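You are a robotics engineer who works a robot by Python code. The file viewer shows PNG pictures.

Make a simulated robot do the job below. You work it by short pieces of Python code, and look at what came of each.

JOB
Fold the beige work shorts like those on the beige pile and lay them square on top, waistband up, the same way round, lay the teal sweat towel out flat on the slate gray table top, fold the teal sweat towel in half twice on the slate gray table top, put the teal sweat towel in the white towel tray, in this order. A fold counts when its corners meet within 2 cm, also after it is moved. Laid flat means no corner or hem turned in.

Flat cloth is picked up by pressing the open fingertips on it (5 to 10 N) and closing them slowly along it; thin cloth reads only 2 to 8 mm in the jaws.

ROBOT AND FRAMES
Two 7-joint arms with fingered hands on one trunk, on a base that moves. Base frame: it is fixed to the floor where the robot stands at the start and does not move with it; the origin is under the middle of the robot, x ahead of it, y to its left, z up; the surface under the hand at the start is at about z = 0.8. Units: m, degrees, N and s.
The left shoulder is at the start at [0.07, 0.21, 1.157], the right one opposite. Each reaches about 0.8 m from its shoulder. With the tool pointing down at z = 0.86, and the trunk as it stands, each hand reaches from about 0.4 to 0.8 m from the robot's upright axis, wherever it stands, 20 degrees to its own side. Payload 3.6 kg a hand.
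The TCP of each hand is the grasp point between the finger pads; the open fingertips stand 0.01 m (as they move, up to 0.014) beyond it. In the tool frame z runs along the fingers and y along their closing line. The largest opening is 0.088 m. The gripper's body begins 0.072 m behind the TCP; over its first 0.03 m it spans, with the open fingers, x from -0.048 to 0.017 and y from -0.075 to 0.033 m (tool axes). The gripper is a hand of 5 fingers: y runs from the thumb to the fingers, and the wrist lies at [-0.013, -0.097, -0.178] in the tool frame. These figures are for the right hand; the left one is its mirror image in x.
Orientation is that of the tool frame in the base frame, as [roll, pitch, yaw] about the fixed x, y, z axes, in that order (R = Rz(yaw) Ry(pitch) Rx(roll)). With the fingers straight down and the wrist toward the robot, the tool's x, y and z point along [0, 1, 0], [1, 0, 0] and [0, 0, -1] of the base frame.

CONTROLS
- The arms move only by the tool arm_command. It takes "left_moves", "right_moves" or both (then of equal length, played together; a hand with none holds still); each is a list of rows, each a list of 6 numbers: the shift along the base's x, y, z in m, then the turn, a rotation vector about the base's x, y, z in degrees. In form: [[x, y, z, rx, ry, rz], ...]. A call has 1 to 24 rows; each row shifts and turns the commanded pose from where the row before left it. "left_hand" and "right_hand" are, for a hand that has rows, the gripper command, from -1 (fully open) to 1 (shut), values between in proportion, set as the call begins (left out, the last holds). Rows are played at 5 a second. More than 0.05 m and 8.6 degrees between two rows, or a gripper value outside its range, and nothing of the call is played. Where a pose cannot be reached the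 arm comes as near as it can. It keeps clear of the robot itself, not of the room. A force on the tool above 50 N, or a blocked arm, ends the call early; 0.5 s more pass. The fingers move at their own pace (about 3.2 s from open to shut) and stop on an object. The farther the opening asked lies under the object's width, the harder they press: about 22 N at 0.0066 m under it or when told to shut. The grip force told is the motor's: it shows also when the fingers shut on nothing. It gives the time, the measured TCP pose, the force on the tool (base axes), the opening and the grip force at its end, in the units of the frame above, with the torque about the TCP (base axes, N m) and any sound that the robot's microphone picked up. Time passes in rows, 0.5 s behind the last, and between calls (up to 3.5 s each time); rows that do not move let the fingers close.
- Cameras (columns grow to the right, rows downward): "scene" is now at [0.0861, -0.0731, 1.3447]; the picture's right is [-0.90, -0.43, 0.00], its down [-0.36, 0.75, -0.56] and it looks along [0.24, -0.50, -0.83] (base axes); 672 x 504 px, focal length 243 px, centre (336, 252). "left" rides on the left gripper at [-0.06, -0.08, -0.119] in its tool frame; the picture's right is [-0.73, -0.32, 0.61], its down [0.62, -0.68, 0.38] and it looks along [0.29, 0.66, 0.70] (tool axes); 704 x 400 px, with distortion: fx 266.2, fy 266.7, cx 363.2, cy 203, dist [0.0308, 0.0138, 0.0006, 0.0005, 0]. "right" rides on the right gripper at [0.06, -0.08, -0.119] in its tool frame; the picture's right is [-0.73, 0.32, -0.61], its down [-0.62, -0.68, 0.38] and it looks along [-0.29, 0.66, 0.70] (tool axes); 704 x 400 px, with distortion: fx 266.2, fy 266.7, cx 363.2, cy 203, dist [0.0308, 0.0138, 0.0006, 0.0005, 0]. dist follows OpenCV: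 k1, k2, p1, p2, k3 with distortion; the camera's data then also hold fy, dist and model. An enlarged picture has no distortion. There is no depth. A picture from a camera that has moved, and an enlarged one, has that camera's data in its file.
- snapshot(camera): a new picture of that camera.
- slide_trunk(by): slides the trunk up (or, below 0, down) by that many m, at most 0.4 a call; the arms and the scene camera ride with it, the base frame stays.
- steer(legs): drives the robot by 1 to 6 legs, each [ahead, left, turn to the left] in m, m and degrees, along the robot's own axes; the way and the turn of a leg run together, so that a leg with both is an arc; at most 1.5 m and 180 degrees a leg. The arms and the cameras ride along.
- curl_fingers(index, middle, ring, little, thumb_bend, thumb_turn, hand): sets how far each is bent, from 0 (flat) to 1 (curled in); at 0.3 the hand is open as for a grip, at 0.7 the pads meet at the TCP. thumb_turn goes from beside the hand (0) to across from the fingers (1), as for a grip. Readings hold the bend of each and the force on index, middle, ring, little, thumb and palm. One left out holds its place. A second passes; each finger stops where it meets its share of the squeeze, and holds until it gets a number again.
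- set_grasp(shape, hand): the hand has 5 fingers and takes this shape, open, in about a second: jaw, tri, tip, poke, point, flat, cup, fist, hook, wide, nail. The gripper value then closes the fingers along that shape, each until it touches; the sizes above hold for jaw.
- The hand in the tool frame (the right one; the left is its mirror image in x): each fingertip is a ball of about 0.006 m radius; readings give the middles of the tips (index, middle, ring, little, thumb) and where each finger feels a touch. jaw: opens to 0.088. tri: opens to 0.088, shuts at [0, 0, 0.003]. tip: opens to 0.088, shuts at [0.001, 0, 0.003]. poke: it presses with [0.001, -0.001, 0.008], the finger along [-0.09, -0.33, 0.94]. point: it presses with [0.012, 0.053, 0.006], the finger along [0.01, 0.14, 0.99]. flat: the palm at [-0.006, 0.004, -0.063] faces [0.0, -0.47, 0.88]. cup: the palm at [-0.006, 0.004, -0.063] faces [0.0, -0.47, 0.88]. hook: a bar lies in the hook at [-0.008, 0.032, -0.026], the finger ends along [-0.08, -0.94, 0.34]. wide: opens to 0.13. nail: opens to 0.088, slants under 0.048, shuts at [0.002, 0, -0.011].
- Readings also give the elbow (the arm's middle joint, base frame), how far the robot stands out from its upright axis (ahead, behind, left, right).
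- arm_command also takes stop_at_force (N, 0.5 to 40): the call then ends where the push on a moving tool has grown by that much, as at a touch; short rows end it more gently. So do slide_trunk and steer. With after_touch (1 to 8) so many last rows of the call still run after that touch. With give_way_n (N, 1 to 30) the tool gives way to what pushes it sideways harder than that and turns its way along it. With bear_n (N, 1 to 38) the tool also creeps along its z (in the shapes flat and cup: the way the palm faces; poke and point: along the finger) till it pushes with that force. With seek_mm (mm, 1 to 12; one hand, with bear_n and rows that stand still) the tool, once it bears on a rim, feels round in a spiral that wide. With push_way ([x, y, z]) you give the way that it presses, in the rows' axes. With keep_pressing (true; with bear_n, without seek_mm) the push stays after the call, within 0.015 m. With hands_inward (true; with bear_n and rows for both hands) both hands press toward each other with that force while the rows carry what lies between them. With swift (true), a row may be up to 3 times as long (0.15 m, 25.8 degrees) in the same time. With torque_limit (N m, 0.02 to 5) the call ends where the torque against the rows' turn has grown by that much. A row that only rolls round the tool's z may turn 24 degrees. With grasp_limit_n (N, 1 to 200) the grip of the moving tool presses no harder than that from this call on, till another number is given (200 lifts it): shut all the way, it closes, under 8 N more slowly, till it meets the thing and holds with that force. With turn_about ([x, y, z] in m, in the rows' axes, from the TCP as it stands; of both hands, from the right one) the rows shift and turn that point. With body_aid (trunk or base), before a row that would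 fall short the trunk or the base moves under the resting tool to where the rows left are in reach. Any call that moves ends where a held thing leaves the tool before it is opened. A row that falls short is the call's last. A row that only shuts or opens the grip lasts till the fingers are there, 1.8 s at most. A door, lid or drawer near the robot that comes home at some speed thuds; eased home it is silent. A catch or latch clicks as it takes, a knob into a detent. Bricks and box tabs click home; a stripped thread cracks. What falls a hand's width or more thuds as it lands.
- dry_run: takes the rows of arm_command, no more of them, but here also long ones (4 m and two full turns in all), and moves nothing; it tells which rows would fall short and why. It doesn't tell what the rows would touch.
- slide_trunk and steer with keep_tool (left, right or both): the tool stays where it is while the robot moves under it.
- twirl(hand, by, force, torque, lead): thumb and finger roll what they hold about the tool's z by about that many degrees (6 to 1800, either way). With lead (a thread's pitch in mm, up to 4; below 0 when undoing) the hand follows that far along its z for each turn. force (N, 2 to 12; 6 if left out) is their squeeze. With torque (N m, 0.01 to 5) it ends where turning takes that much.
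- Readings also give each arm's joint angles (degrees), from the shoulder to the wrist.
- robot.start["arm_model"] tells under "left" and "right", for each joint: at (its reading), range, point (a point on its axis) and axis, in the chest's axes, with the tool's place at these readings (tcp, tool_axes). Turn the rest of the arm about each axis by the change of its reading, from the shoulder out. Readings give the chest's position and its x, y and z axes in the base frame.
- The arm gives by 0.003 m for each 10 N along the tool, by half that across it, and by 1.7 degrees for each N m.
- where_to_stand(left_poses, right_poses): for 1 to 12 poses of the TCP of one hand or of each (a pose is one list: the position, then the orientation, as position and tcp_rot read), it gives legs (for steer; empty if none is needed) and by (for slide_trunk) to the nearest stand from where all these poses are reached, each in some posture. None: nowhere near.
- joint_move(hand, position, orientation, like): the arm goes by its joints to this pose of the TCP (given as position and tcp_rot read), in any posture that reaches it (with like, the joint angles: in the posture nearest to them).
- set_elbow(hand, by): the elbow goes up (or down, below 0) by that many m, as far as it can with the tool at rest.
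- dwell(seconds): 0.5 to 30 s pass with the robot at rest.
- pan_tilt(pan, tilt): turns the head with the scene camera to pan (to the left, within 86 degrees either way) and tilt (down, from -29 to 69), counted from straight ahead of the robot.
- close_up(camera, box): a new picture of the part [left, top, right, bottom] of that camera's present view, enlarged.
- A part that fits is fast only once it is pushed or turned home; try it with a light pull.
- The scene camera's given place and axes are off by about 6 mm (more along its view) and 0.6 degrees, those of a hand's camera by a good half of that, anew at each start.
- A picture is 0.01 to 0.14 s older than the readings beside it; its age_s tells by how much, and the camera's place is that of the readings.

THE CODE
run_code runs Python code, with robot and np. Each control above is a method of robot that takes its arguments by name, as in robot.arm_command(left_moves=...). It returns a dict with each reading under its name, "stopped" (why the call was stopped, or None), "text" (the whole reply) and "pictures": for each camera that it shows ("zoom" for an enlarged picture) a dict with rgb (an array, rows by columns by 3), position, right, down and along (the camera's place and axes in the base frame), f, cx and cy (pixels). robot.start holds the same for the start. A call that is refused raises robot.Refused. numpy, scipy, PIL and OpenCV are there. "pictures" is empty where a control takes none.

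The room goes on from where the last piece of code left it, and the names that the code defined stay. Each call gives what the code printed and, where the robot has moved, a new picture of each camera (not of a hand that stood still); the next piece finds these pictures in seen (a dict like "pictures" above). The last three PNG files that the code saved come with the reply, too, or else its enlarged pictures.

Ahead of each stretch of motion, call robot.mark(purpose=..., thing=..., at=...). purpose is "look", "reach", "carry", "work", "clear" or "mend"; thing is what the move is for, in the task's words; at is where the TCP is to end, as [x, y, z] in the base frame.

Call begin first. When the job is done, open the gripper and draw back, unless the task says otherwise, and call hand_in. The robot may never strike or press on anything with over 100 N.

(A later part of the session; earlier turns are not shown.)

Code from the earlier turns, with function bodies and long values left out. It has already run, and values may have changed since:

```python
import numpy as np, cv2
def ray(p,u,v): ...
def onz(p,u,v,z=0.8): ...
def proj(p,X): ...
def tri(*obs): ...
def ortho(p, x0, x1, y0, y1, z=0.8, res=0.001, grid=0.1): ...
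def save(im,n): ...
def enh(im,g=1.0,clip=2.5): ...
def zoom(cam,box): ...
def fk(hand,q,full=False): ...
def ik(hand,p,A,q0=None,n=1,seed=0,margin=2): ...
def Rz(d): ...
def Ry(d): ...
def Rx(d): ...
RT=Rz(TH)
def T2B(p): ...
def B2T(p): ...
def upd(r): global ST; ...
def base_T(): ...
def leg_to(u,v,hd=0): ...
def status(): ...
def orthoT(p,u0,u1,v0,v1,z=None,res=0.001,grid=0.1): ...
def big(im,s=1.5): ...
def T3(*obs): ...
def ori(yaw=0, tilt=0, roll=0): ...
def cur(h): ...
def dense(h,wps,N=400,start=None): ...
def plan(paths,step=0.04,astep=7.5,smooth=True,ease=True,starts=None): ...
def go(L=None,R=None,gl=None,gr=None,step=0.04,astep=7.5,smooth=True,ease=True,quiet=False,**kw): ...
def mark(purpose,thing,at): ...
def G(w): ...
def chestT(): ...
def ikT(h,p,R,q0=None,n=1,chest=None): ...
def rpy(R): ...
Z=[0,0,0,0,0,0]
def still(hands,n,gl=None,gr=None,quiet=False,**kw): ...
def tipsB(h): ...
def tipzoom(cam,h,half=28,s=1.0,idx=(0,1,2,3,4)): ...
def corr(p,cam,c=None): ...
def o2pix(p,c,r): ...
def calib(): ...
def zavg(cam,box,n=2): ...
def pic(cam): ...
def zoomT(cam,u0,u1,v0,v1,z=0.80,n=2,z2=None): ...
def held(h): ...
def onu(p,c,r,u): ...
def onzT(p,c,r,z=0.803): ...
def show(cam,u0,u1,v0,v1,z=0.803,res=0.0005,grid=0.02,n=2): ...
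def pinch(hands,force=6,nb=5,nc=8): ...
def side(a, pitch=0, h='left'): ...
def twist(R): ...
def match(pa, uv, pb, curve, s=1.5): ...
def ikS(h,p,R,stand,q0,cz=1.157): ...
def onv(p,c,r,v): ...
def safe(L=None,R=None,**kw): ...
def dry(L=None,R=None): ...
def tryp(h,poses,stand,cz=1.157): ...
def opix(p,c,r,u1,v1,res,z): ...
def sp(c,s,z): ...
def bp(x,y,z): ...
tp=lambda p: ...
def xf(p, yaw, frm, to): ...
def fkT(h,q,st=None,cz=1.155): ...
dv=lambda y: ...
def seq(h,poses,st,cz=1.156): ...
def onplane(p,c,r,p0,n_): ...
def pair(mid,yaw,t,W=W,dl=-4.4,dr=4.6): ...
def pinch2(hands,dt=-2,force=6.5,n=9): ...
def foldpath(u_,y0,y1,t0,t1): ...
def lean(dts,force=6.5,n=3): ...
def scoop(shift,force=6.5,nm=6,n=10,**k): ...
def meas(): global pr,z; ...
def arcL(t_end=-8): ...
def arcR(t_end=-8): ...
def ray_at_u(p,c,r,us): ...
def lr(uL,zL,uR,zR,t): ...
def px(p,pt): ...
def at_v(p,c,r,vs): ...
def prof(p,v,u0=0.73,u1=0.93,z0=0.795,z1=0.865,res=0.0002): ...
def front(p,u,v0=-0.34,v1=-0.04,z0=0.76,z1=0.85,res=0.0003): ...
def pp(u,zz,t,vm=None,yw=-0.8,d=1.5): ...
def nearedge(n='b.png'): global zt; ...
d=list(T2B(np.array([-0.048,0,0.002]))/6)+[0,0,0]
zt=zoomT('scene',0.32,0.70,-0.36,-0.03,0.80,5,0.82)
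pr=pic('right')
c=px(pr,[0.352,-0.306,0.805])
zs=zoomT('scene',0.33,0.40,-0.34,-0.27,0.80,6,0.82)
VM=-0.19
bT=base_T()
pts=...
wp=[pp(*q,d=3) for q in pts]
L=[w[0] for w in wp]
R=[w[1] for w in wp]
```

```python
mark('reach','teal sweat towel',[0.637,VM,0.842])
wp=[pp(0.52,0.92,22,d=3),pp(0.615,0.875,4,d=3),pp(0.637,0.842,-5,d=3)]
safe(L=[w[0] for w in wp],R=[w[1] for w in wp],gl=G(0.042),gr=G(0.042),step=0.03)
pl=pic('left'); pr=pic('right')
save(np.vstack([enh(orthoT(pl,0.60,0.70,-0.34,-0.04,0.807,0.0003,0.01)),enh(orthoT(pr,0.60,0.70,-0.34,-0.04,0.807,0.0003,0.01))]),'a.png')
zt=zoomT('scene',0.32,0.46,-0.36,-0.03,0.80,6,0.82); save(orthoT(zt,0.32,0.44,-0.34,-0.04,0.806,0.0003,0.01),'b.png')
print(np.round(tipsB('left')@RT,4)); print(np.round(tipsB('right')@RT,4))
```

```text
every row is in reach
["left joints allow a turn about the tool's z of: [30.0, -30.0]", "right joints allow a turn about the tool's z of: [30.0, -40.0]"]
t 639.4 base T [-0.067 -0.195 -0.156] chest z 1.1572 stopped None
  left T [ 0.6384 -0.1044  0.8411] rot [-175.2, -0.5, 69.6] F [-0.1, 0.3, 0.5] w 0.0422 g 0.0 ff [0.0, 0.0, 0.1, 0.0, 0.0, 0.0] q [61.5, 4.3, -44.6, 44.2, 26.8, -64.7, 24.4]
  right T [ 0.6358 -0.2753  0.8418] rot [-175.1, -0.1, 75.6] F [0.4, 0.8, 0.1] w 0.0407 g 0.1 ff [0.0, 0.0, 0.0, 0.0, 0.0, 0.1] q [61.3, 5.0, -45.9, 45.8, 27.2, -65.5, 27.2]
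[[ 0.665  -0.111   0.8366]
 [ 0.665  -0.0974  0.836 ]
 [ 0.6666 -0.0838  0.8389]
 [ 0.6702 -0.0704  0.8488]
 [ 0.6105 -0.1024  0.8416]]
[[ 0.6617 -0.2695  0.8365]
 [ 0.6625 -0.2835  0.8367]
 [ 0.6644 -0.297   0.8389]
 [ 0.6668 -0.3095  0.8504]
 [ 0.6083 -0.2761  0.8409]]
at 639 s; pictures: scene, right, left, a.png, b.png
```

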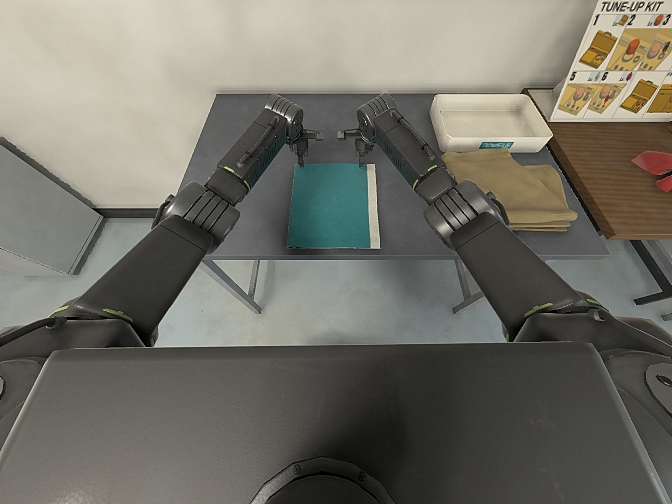

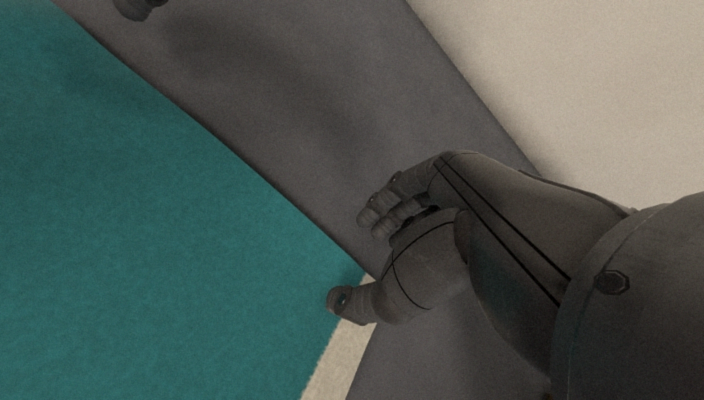

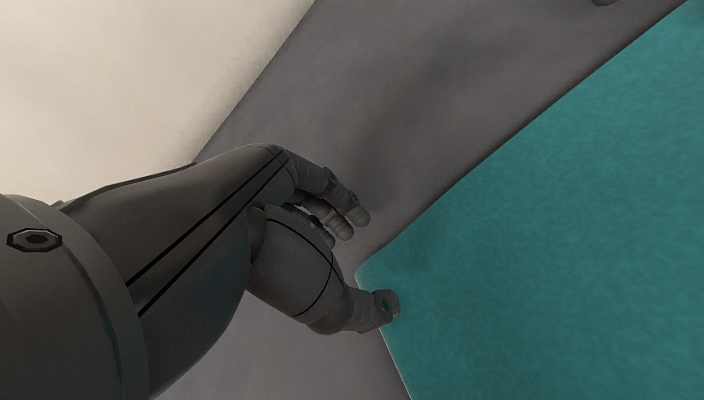

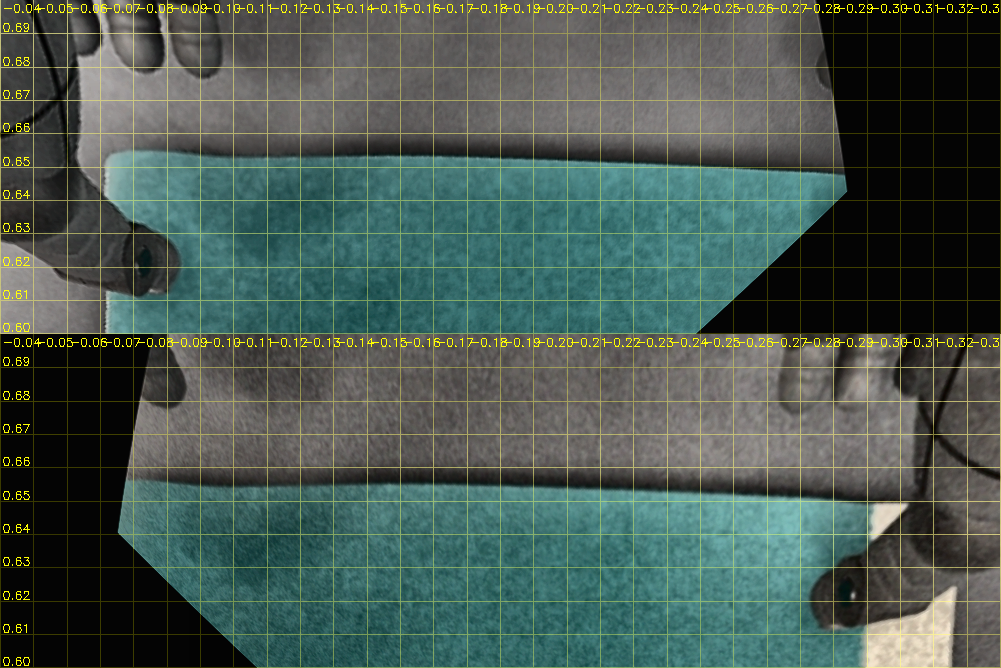

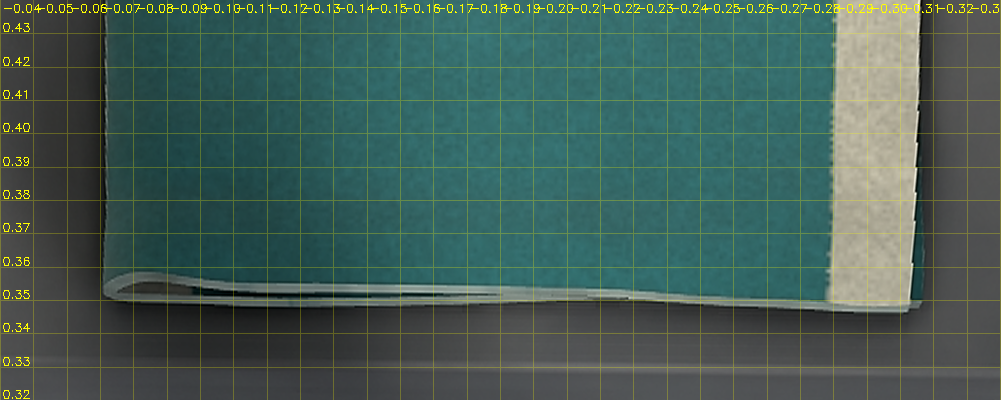

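```python
mark('reach','teal sweat towel',[0.637,VM,0.812])
wp=[pp(0.6375,0.818,-6,d=3)]
safe(L=[w[0] for w in wp],R=[w[1] for w in wp],step=0.01,quiet=True)
still('lr',8,bear_n=6.5)
print(np.round(tipsB('left')@RT,4)); print(np.round(tipsB('right')@RT,4))
```

```text
every row is in reach
["left joints allow a turn about the tool's z of: [20.0, -30.0]", "right joints allow a turn about the tool's z of: [20.0, -30.0]"]
["left joints allow a turn about the tool's z of: [20.0, -20.0]", "right joints allow a turn about the tool's z of: [20.0, -30.0]"]
t 642.9 base T [-0.067 -0.195 -0.156] chest z 1.1573 stopped None
  left T [ 0.6382 -0.1036  0.8127] rot [-174.2, 0.1, 69.5] F [0.8, 1.9, 6.2] w 0.0418 g 0.1 ff [4.7, 0.0, 0.0, 0.0, 0.1, 0.1] q [61.8, 1.6, -44.1, 35.5, 27.4, -59.1, 21.8]
  right T [ 0.636  -0.2764  0.8129] rot [-174.3, 0.2, 75.1] F [1.3, -1.0, 7.3] w 0.0414 g 0.0 ff [6.5, 0.0, 0.0, 0.1, 0.0, 0.0] q [61.5, 2.1, -45.9, 37.2, 26.8, -60.2, 25.6]
[[ 0.6632 -0.1106  0.8068]
 [ 0.6647 -0.0968  0.807 ]
 [ 0.6664 -0.0831  0.8098]
 [ 0.6702 -0.0696  0.8195]
 [ 0.6102 -0.1016  0.8136]]
[[ 0.6628 -0.2707  0.8067]
 [ 0.6626 -0.2849  0.8075]
 [ 0.6644 -0.2983  0.8097]
 [ 0.6669 -0.3108  0.8213]
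 [ 0.6077 -0.277   0.8127]]
at 643 s; pictures: scene, right, left
```

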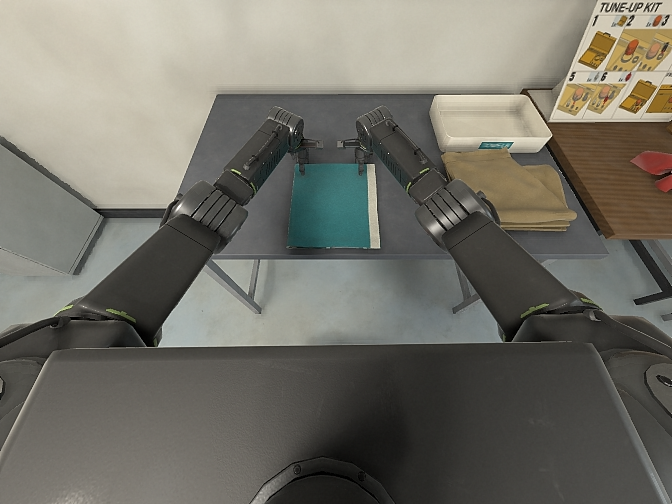

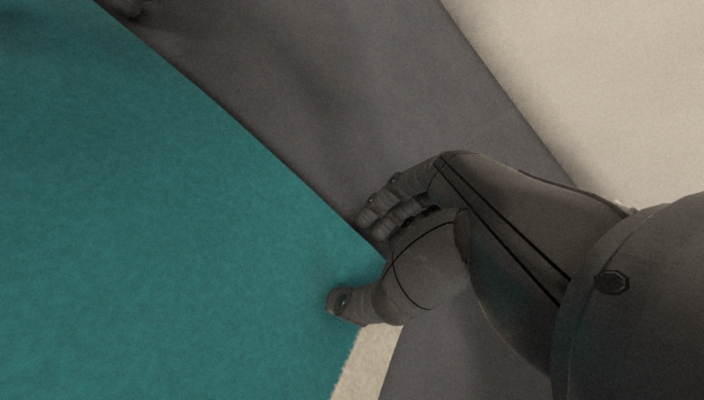

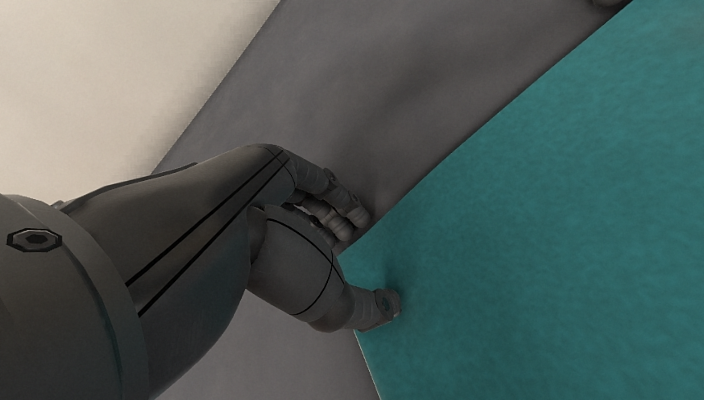

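```python
mark('work','teal sweat towel',[0.622,VM,0.814])
scoop({'left':-0.015,'right':-0.015},force=6.5,nm=6,n=10)
status()
zl=zavg('left',[290,170,470,340],6); save(enh(zl['rgb']),'a.png')
zr=zavg('right',[270,170,450,340],6); save(enh(zr['rgb']),'b.png')
```

```text
left [ 0.6221 -0.1029  0.8136] [-0.3, -0.2, 7.3] gap 0.0163/0.0156 grip 22.3 None
right [ 0.6195 -0.2768  0.8129] [0.1, 2.5, 6.8] gap 0.0141/0.0145 grip 21.7 None
t 645.4 base T [-0.067 -0.195 -0.156] chest z 1.1573 stopped None
  left T [ 0.6221 -0.1029  0.8136] rot [-174.0, 0.2, 69.3] F [-0.3, -0.2, 7.3] w 0.0 g 22.3 ff [0.0, 0.1, 0.0, 0.1, 0.1, 0.0] q [57.8, 5.2, -44.3, 46.2, 26.5, -63.9, 24.8]
  right T [ 0.6195 -0.2768  0.8129] rot [-173.7, 0.2, 75.2] F [0.1, 2.5, 6.8] w 0.0 g 21.7 ff [0.0, 0.0, 0.1, 0.0, 0.0, 0.0] q [57.9, 5.5, -46.1, 47.0, 26.0, -64.9, 28.3]
at 645 s; pictures: scene, right, left, a.png, b.png
```

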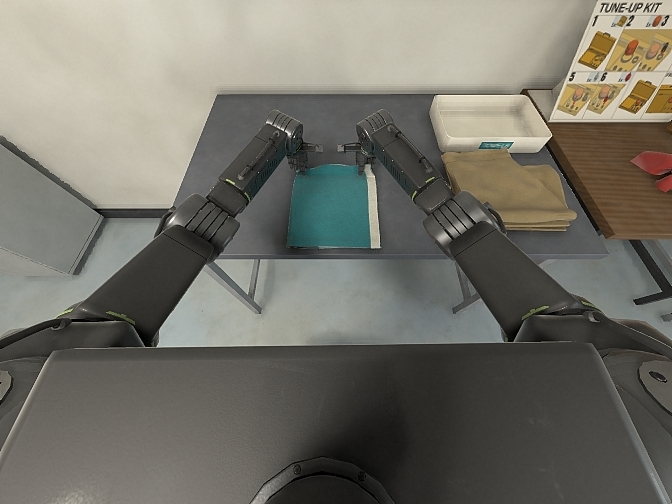

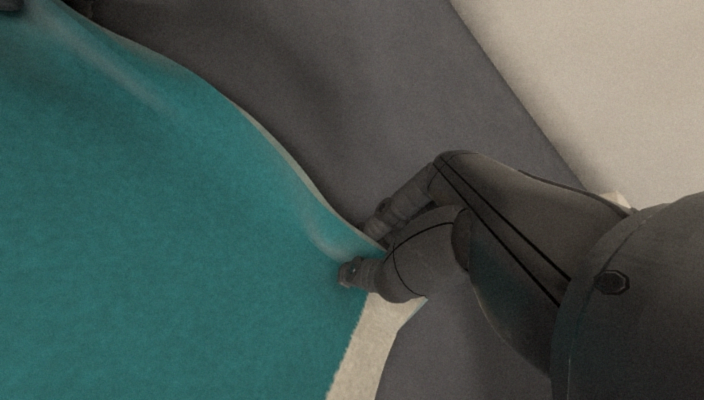

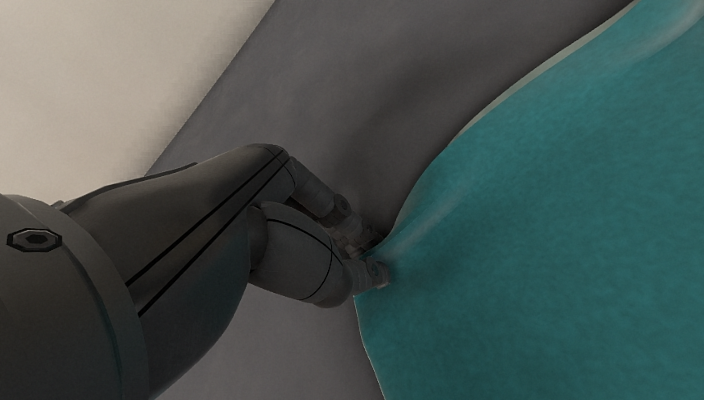

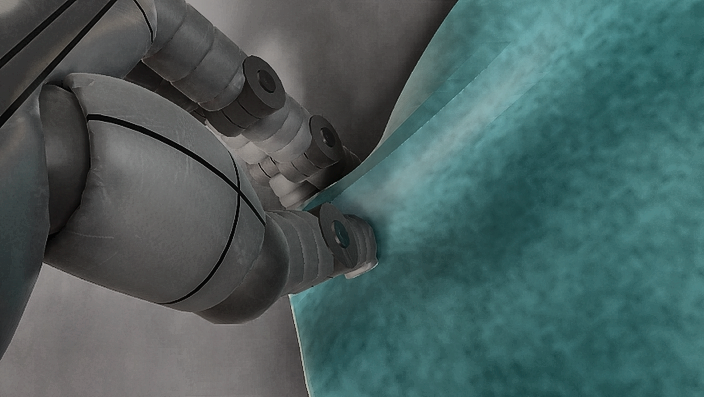

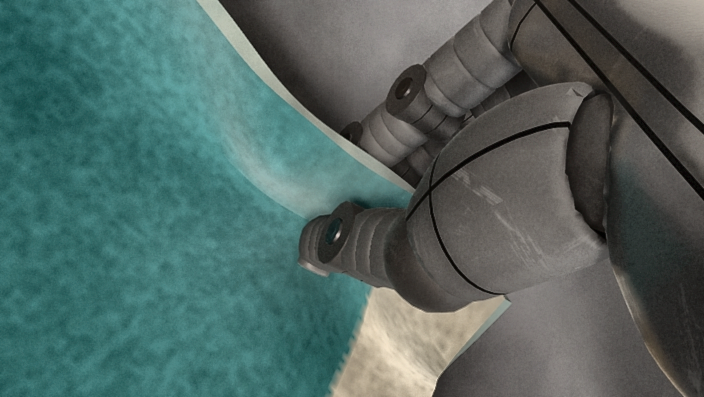

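```python
pL,pR=cur('left')[0],cur('right')[0]; Wt=float(np.linalg.norm((pL-pR)[:2])); print(Wt)
mark('work','teal sweat towel',[0.55,VM,0.905])
wp=[pp(0.612,0.845,-2,d=3),pp(0.585,0.885,6,d=3,vm=-0.189),pp(0.545,0.908,15,d=2,vm=-0.188,yw=0)]
safe(L=[w[0] for w in wp],R=[w[1] for w in wp],step=0.018)
print(held('left'),held('right'))
zt=zoomT('scene',0.32,0.70,-0.36,-0.03,0.80,4,0.90); save(enh(zt['rgb']),'a.png')
```

```text
0.17384835345783406
every row is in reach
["left joints allow a turn about the tool's z of: [130.0, -10.0]", "right joints allow a turn about the tool's z of: [10.0, -130.0]"]
t 648.3 base T [-0.067 -0.195 -0.156] chest z 1.1577 stopped None
  left T [ 0.5455 -0.1009  0.9049] rot [165.2, 0.1, 71.1] F [-0.3, 0.0, 0.2] w 0.0 g 21.8 ff [0.0, 0.1, 0.0, 0.1, 0.0, 0.1] q [44.1, 24.0, -47.7, 100.6, 11.2, -76.1, 47.7]
  right T [ 0.5456 -0.2752  0.9048] rot [165.0, 0.0, 75.4] F [1.2, 0.9, -0.3] w 0.0 g 21.7 ff [0.1, 0.1, 0.0, 0.1, 0.0, 0.0] q [45.3, 24.1, -49.7, 100.3, 11.1, -76.1, 49.4]
gap 0.0157/0.0141 grip 21.8 gap 0.0150/0.0151 grip 21.7
at 648 s; pictures: scene, right, left, a.png
```

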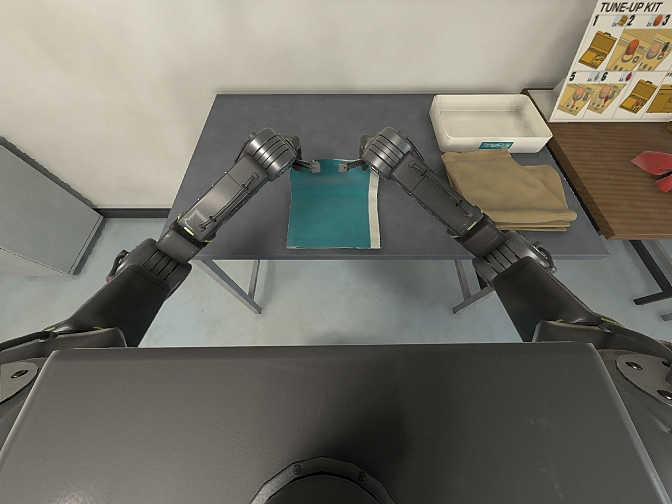

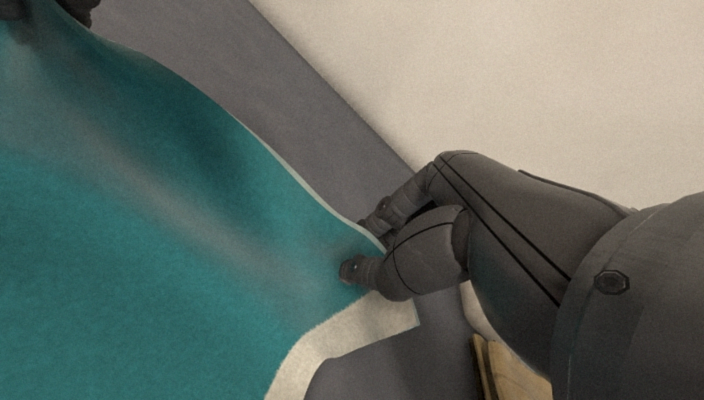

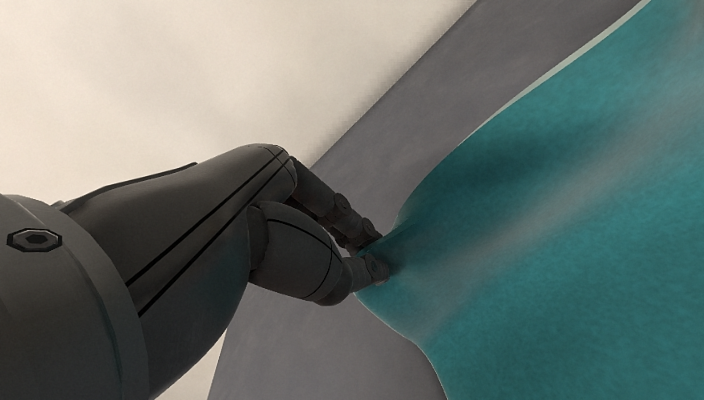

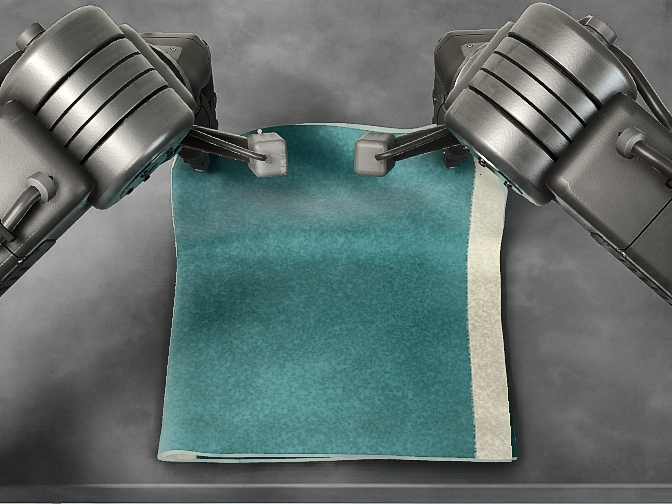

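```python
mark('work','teal sweat towel',[0.395,-0.189,0.845])
wp=[pp(0.49,0.915,26,d=2,vm=-0.189,yw=-1),pp(0.43,0.888,38,d=1.5,vm=-0.189,yw=-1.5),pp(0.394,0.842,48,d=1,vm=-0.189,yw=-1.5)]
safe(L=[w[0] for w in wp],R=[w[1] for w in wp],step=0.018)
print(held('left'),held('right'))
zt=zoomT('scene',0.32,0.56,-0.36,-0.03,0.80,5,0.85); save(enh(zt['rgb']),'a.png')
save(orthoT(zt,0.32,0.56,-0.35,-0.03,0.815,0.0004,0.02),'b.png')
```

```text
every row is in reach
["left joints allow a turn about the tool's z of: [260.0, -70.0]", "right joints allow a turn about the tool's z of: [70.0, -260.0]"]
t 651.1 base T [-0.067 -0.195 -0.156] chest z 1.1574 stopped None
  left T [ 0.3955 -0.102   0.842 ] rot [131.9, 0.1, 70.9] F [-0.8, -0.9, 0.9] w 0.0 g 22.3 ff [0.0, 0.0, 0.0, 0.0, 0.0, 0.0] q [9.0, 35.2, -59.2, 120.7, -57.4, -62.2, 83.6]
  right T [ 0.3915 -0.2758  0.8413] rot [132.0, -0.1, 72.8] F [1.9, 0.7, 1.4] w 0.0 g 22.4 ff [0.1, 0.0, 0.1, 0.1, 0.1, 0.1] q [3.6, 30.1, -54.1, 120.3, -60.2, -61.2, 79.7]
gap 0.0147/0.0131 grip 22.3 gap 0.0137/0.0127 grip 22.4
at 651 s; pictures: scene, right, left, a.png, b.png
```

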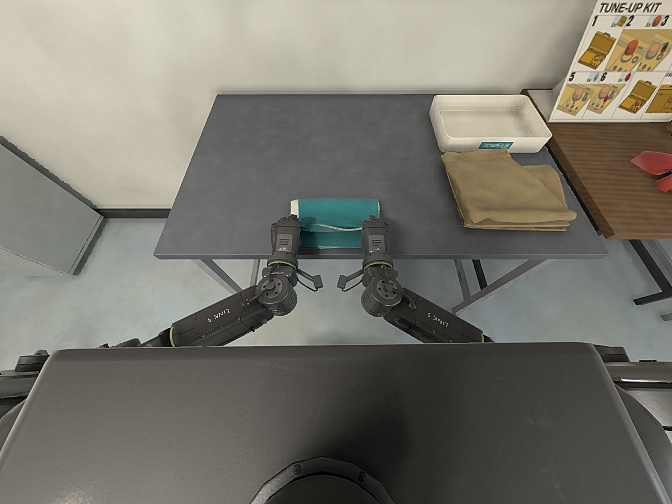

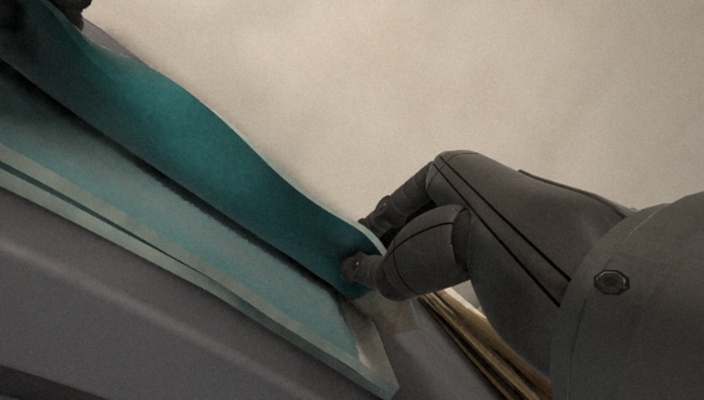

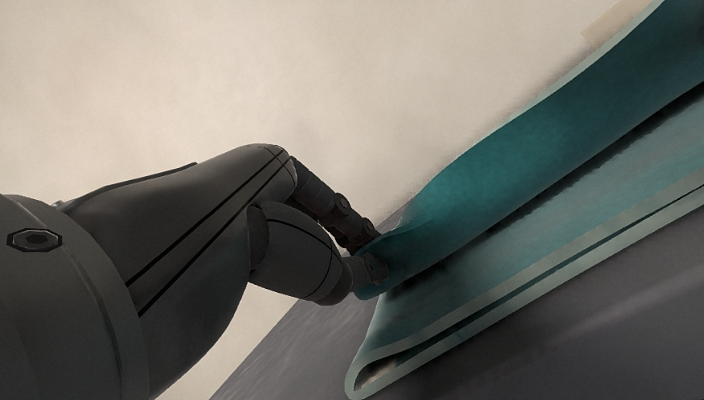

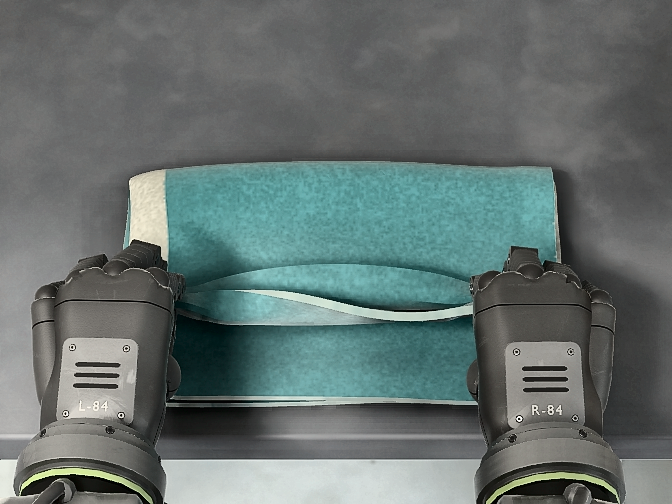

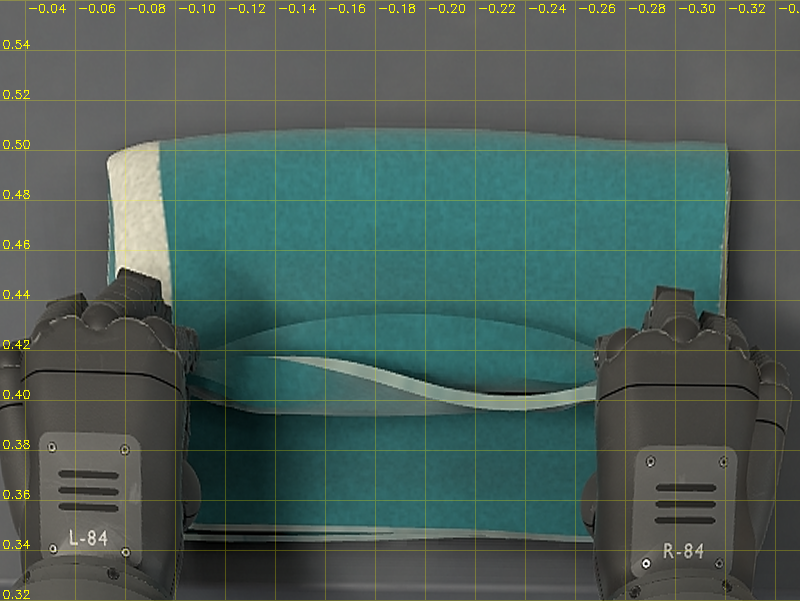

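```python
mark('work','teal sweat towel',[0.378,-0.188,0.829])
L=[([0.381,-0.1005,0.829],ori(-2,48))]; R=[([0.376,-0.2745,0.829],ori(-0.5,48))]
safe(L=L,R=R,step=0.008)
zt=zoomT('scene',0.32,0.56,-0.36,-0.03,0.80,5,0.85)
save(orthoT(zt,0.32,0.56,-0.35,-0.03,0.815,0.0004,0.02),'b.png')
```

```text
every row is in reach
["left joints allow a turn about the tool's z of: [250.0, -70.0]", "right joints allow a turn about the tool's z of: [70.0, -260.0]"]
t 652.4 base T [-0.067 -0.195 -0.156] chest z 1.1566 stopped None
  left T [ 0.3816 -0.1005  0.8287] rot [132.0, 0.1, 71.0] F [-0.6, -1.3, 1.2] w 0.0 g 22.3 ff [0.0, 0.1, 0.0, 0.0, 0.0, 0.0] q [7.6, 36.1, -61.1, 120.2, -60.6, -63.1, 86.6]
  right T [ 0.3764 -0.2743  0.8294] rot [132.1, -0.1, 72.9] F [2.6, 0.7, 2.7] w 0.0 g 21.5 ff [0.1, 0.0, 0.0, 0.0, 0.1, 0.0] q [1.3, 30.3, -55.1, 120.0, -63.7, -61.4, 81.8]
at 653 s; pictures: scene, right, left, b.png
```

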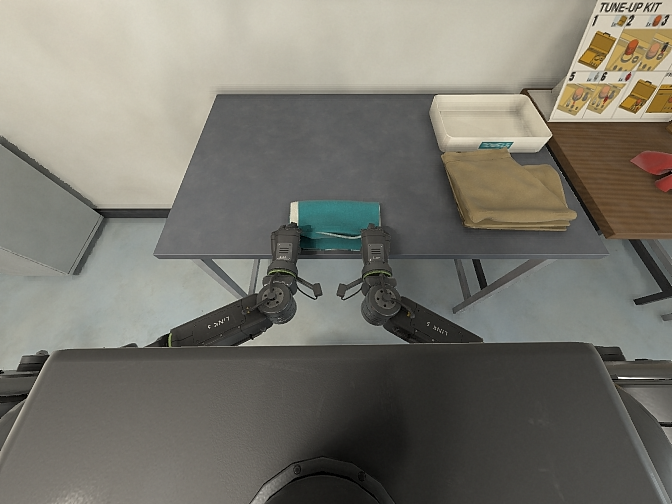

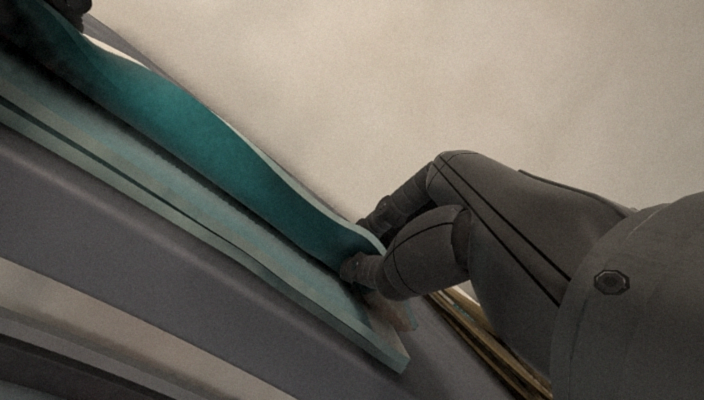

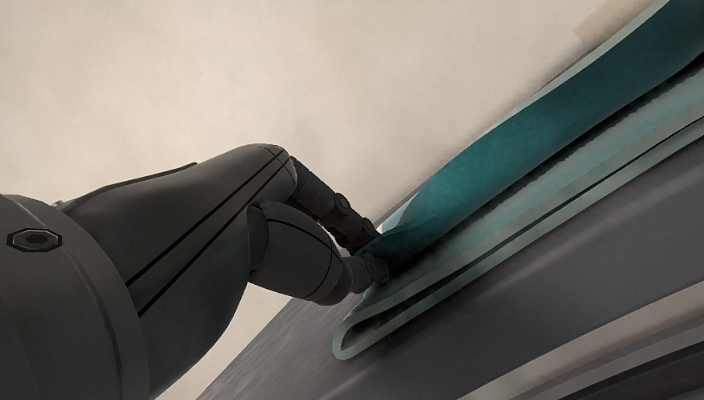

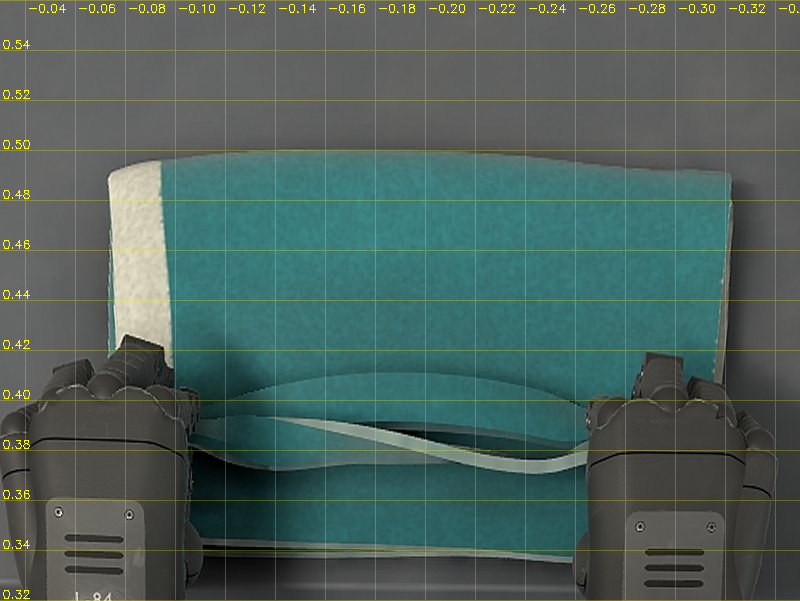

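```python
mark('work','teal sweat towel',[0.370,-0.188,0.829])
L=[([0.387,-0.1005,0.858],ori(-2,46)),([0.378,-0.1005,0.858],ori(-2,46)),([0.3735,-0.1005,0.830],ori(-2,48))]
R=[([0.382,-0.2745,0.858],ori(-0.5,46)),([0.373,-0.2745,0.858],ori(-0.5,46)),([0.368,-0.2745,0.830],ori(-0.5,48))]
safe(L=L,R=R,step=0.01)
zt=zoomT('scene',0.32,0.56,-0.36,-0.03,0.80,5,0.85)
save(orthoT(zt,0.32,0.56,-0.35,-0.03,0.815,0.0004,0.02),'b.png')
```

```text
every row is in reach
["left joints allow a turn about the tool's z of: [250.0, -70.0]", "right joints allow a turn about the tool's z of: [70.0, -260.0]"]
t 654.6 base T [-0.067 -0.195 -0.156] chest z 1.157 stopped None
  left T [ 0.3734 -0.1002  0.8302] rot [132.0, -0.3, 71.6] F [-1.9, -0.8, 1.2] w 0.0 g 22.0 ff [0.0, 0.1, 0.1, 0.0, 0.0, 0.0] q [5.9, 35.8, -60.6, 121.3, -61.6, -63.8, 85.4]
  right T [ 0.3675 -0.2745  0.8301] rot [131.9, 0.0, 72.7] F [1.6, 1.5, 2.6] w 0.0 g 21.9 ff [0.0, 0.0, 0.1, 0.0, 0.1, 0.0] q [0.1, 30.6, -55.6, 120.9, -65.1, -62.1, 82.1]
at 655 s; pictures: scene, right, left, b.png
```

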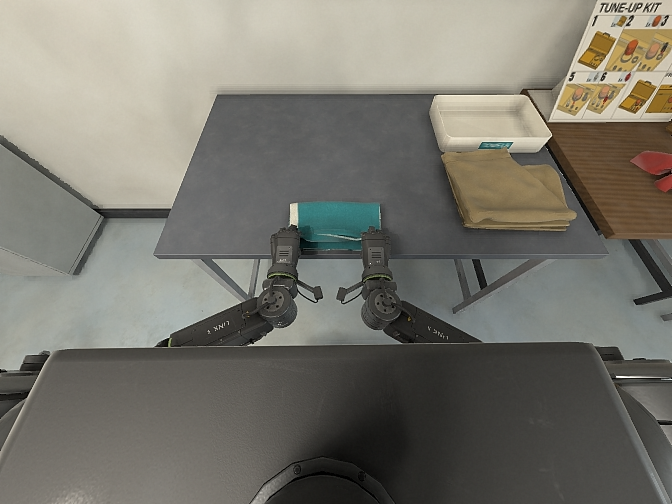

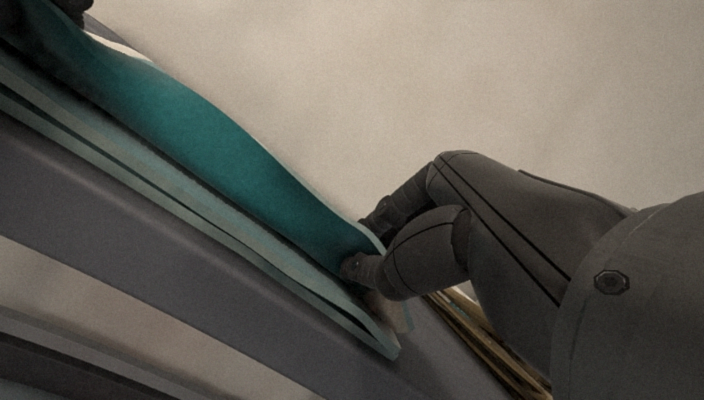

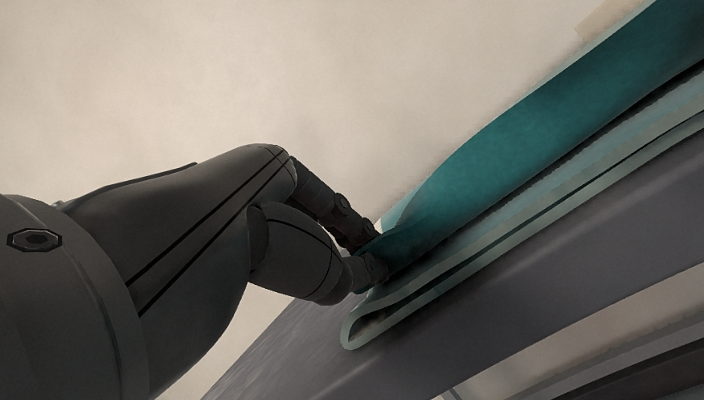

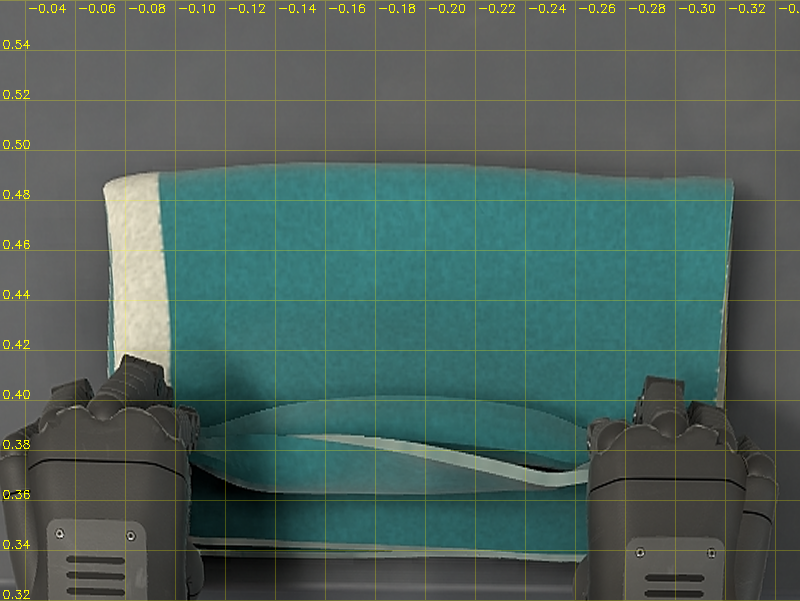

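```python
mark('clear','teal sweat towel',[0.325,-0.188,0.85])
d1=list(T2B(np.array([0.002,0,0.018]))/5)+[0,0,0]; d2=list(T2B(np.array([-0.045,0,0.002]))/6)+[0,0,0]
r=upd(robot.arm_command(left_moves=[d1]*5+[Z]+[d2]*6,right_moves=[d1]*5+[Z]+[d2]*6,left_hand=G(0.048),right_hand=G(0.048)))
status()
zt=zoomT('scene',0.32,0.56,-0.36,-0.03,0.80,5,0.85); save(enh(zt['rgb']),'a.png')
```

```text
t 657.6 base T [-0.067 -0.195 -0.156] chest z 1.1565 stopped None
  left T [ 0.3308 -0.0995  0.85  ] rot [132.0, -0.3, 71.6] F [-0.8, -0.7, 0.5] w 0.0485 g 0.0 ff [0.0, 0.0, 0.0, 0.0, 0.1, 0.0] q [1.3, 38.3, -62.7, 129.6, -64.9, -68.3, 82.4]
  right T [ 0.3252 -0.2747  0.8497] rot [131.9, -0.1, 72.7] F [1.3, 0.4, 0.7] w 0.0477 g 0.0 ff [0.0, 0.1, 0.0, 0.0, 0.0, 0.0] q [-4.7, 32.8, -57.9, 128.9, -68.5, -66.2, 79.3]
at 658 s; pictures: scene, right, left, a.png
```

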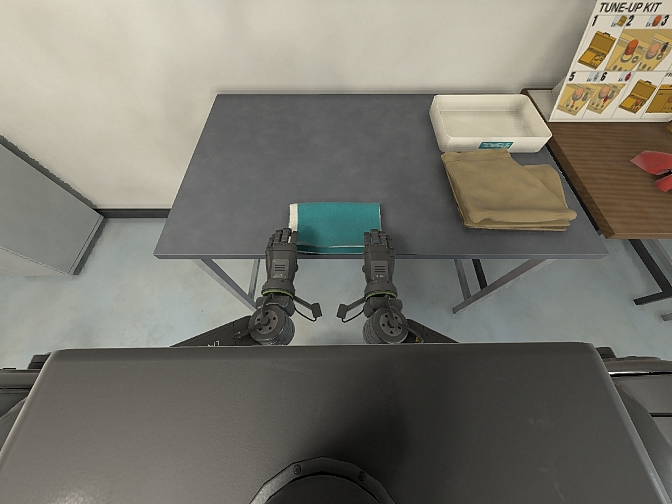

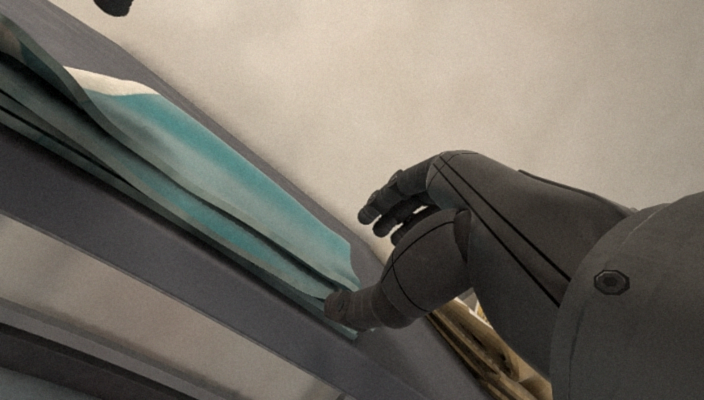

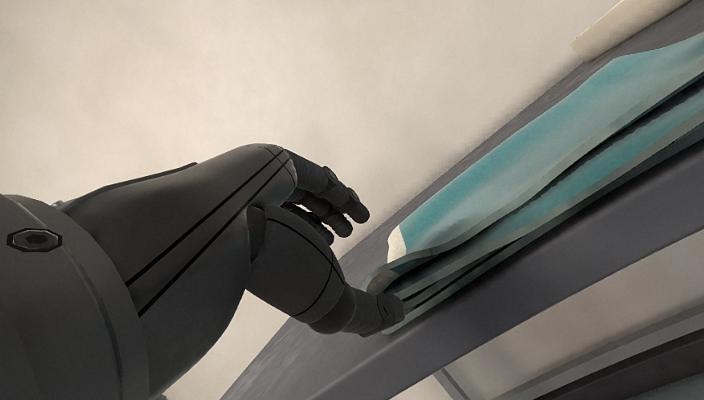

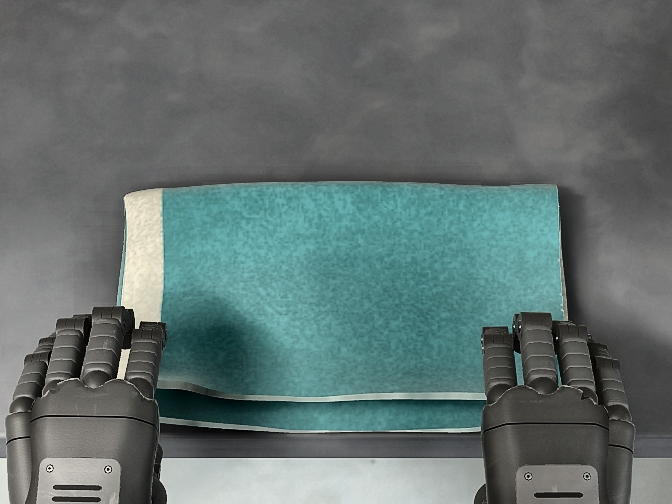

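```python
pl=pic('left'); pr=pic('right')
save(np.vstack([front(pl,0.34,z0=0.785,z1=0.85),front(pr,0.34,z0=0.785,z1=0.85)]),'a.png')
zr=zavg('right',[200,200,400,350],8); save((np.clip(zr['rgb']/130.0,0,1)**0.8*255).astype(np.uint8),'b.png')
zl=zavg('left',[350,180,560,345],8); save((np.clip(zl['rgb']/130.0,0,1)**0.8*255).astype(np.uint8),'c.png')
print(B2T(pl['position']),B2T(pr['position']))
```

```text
[ 0.1887 -0.1561  0.8697] [ 0.1807 -0.2099  0.8703]
at 658 s; pictures: a.png, b.png, c.png
```

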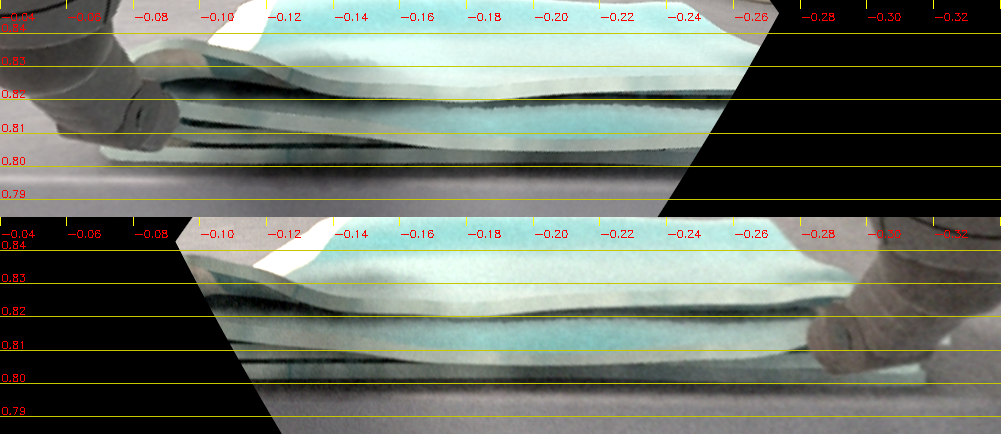

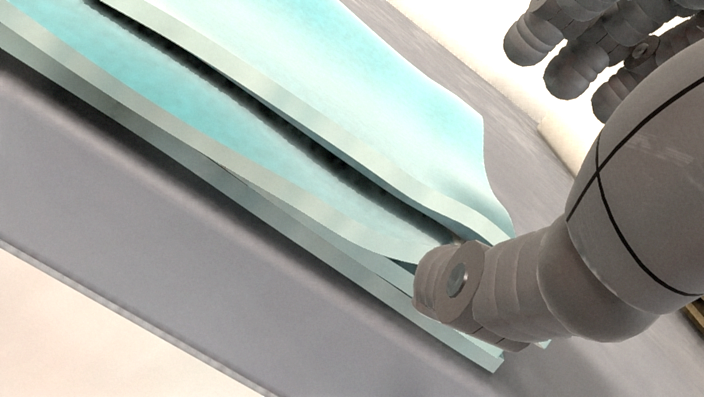

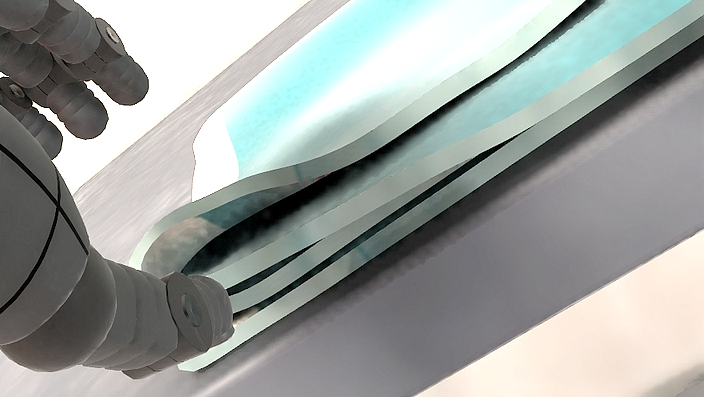

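```python
mark('look','teal sweat towel',[0.31,-0.19,0.88])
safe(L=[([0.315,-0.045,0.88],ori(-8,42))],R=[([0.31,-0.355,0.88],ori(8,42))],step=0.02)
sR=zoomT('scene',0.325,0.385,-0.34,-0.28,0.80,8,0.83); save(enh(sR['rgb']),'a.png')
pr=pic('right'); c=px(pr,[0.345,-0.315,0.815]); print(c)
rR=zavg('right',[int(c[0]-55),int(min(c[1]-35,330)),int(c[0]+55),int(min(c[1]+35,400))],8); save(enh(rR['rgb']),'b.png')
zt=zoomT('scene',0.32,0.52,-0.35,-0.04,0.80,6,0.83); save(orthoT(zt,0.32,0.52,-0.35,-0.04,0.815,0.0003,0.02),'c.png')
```

```text
every row is in reach
["left joints allow a turn about the tool's z of: [260.0, -80.0]", "right joints allow a turn about the tool's z of: [80.0, -60.0]"]
t 659.3 base T [-0.067 -0.195 -0.156] chest z 1.1576 stopped None
  left T [ 0.3143 -0.0453  0.88  ] rot [137.8, 0.3, 65.4] F [-1.0, -0.8, 0.1] w 0.0485 g 0.0 ff [0.0, 0.0, 0.0, 0.0, 0.0, 0.1] q [-0.3, 57.3, -56.9, 143.0, -50.7, -63.5, 84.5]
  right T [ 0.3096 -0.3552  0.8803] rot [138.0, 0.3, 81.2] F [1.2, 1.2, 0.8] w 0.0477 g 0.1 ff [0.1, 0.0, 0.0, 0.0, 0.0, 0.1] q [-7.9, 60.2, -49.2, 143.9, -51.4, -59.7, 85.8]
(np.float64(254.22498962717395), np.float64(269.0770030266233))
at 659 s; pictures: scene, right, left, a.png, b.png, c.png
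```

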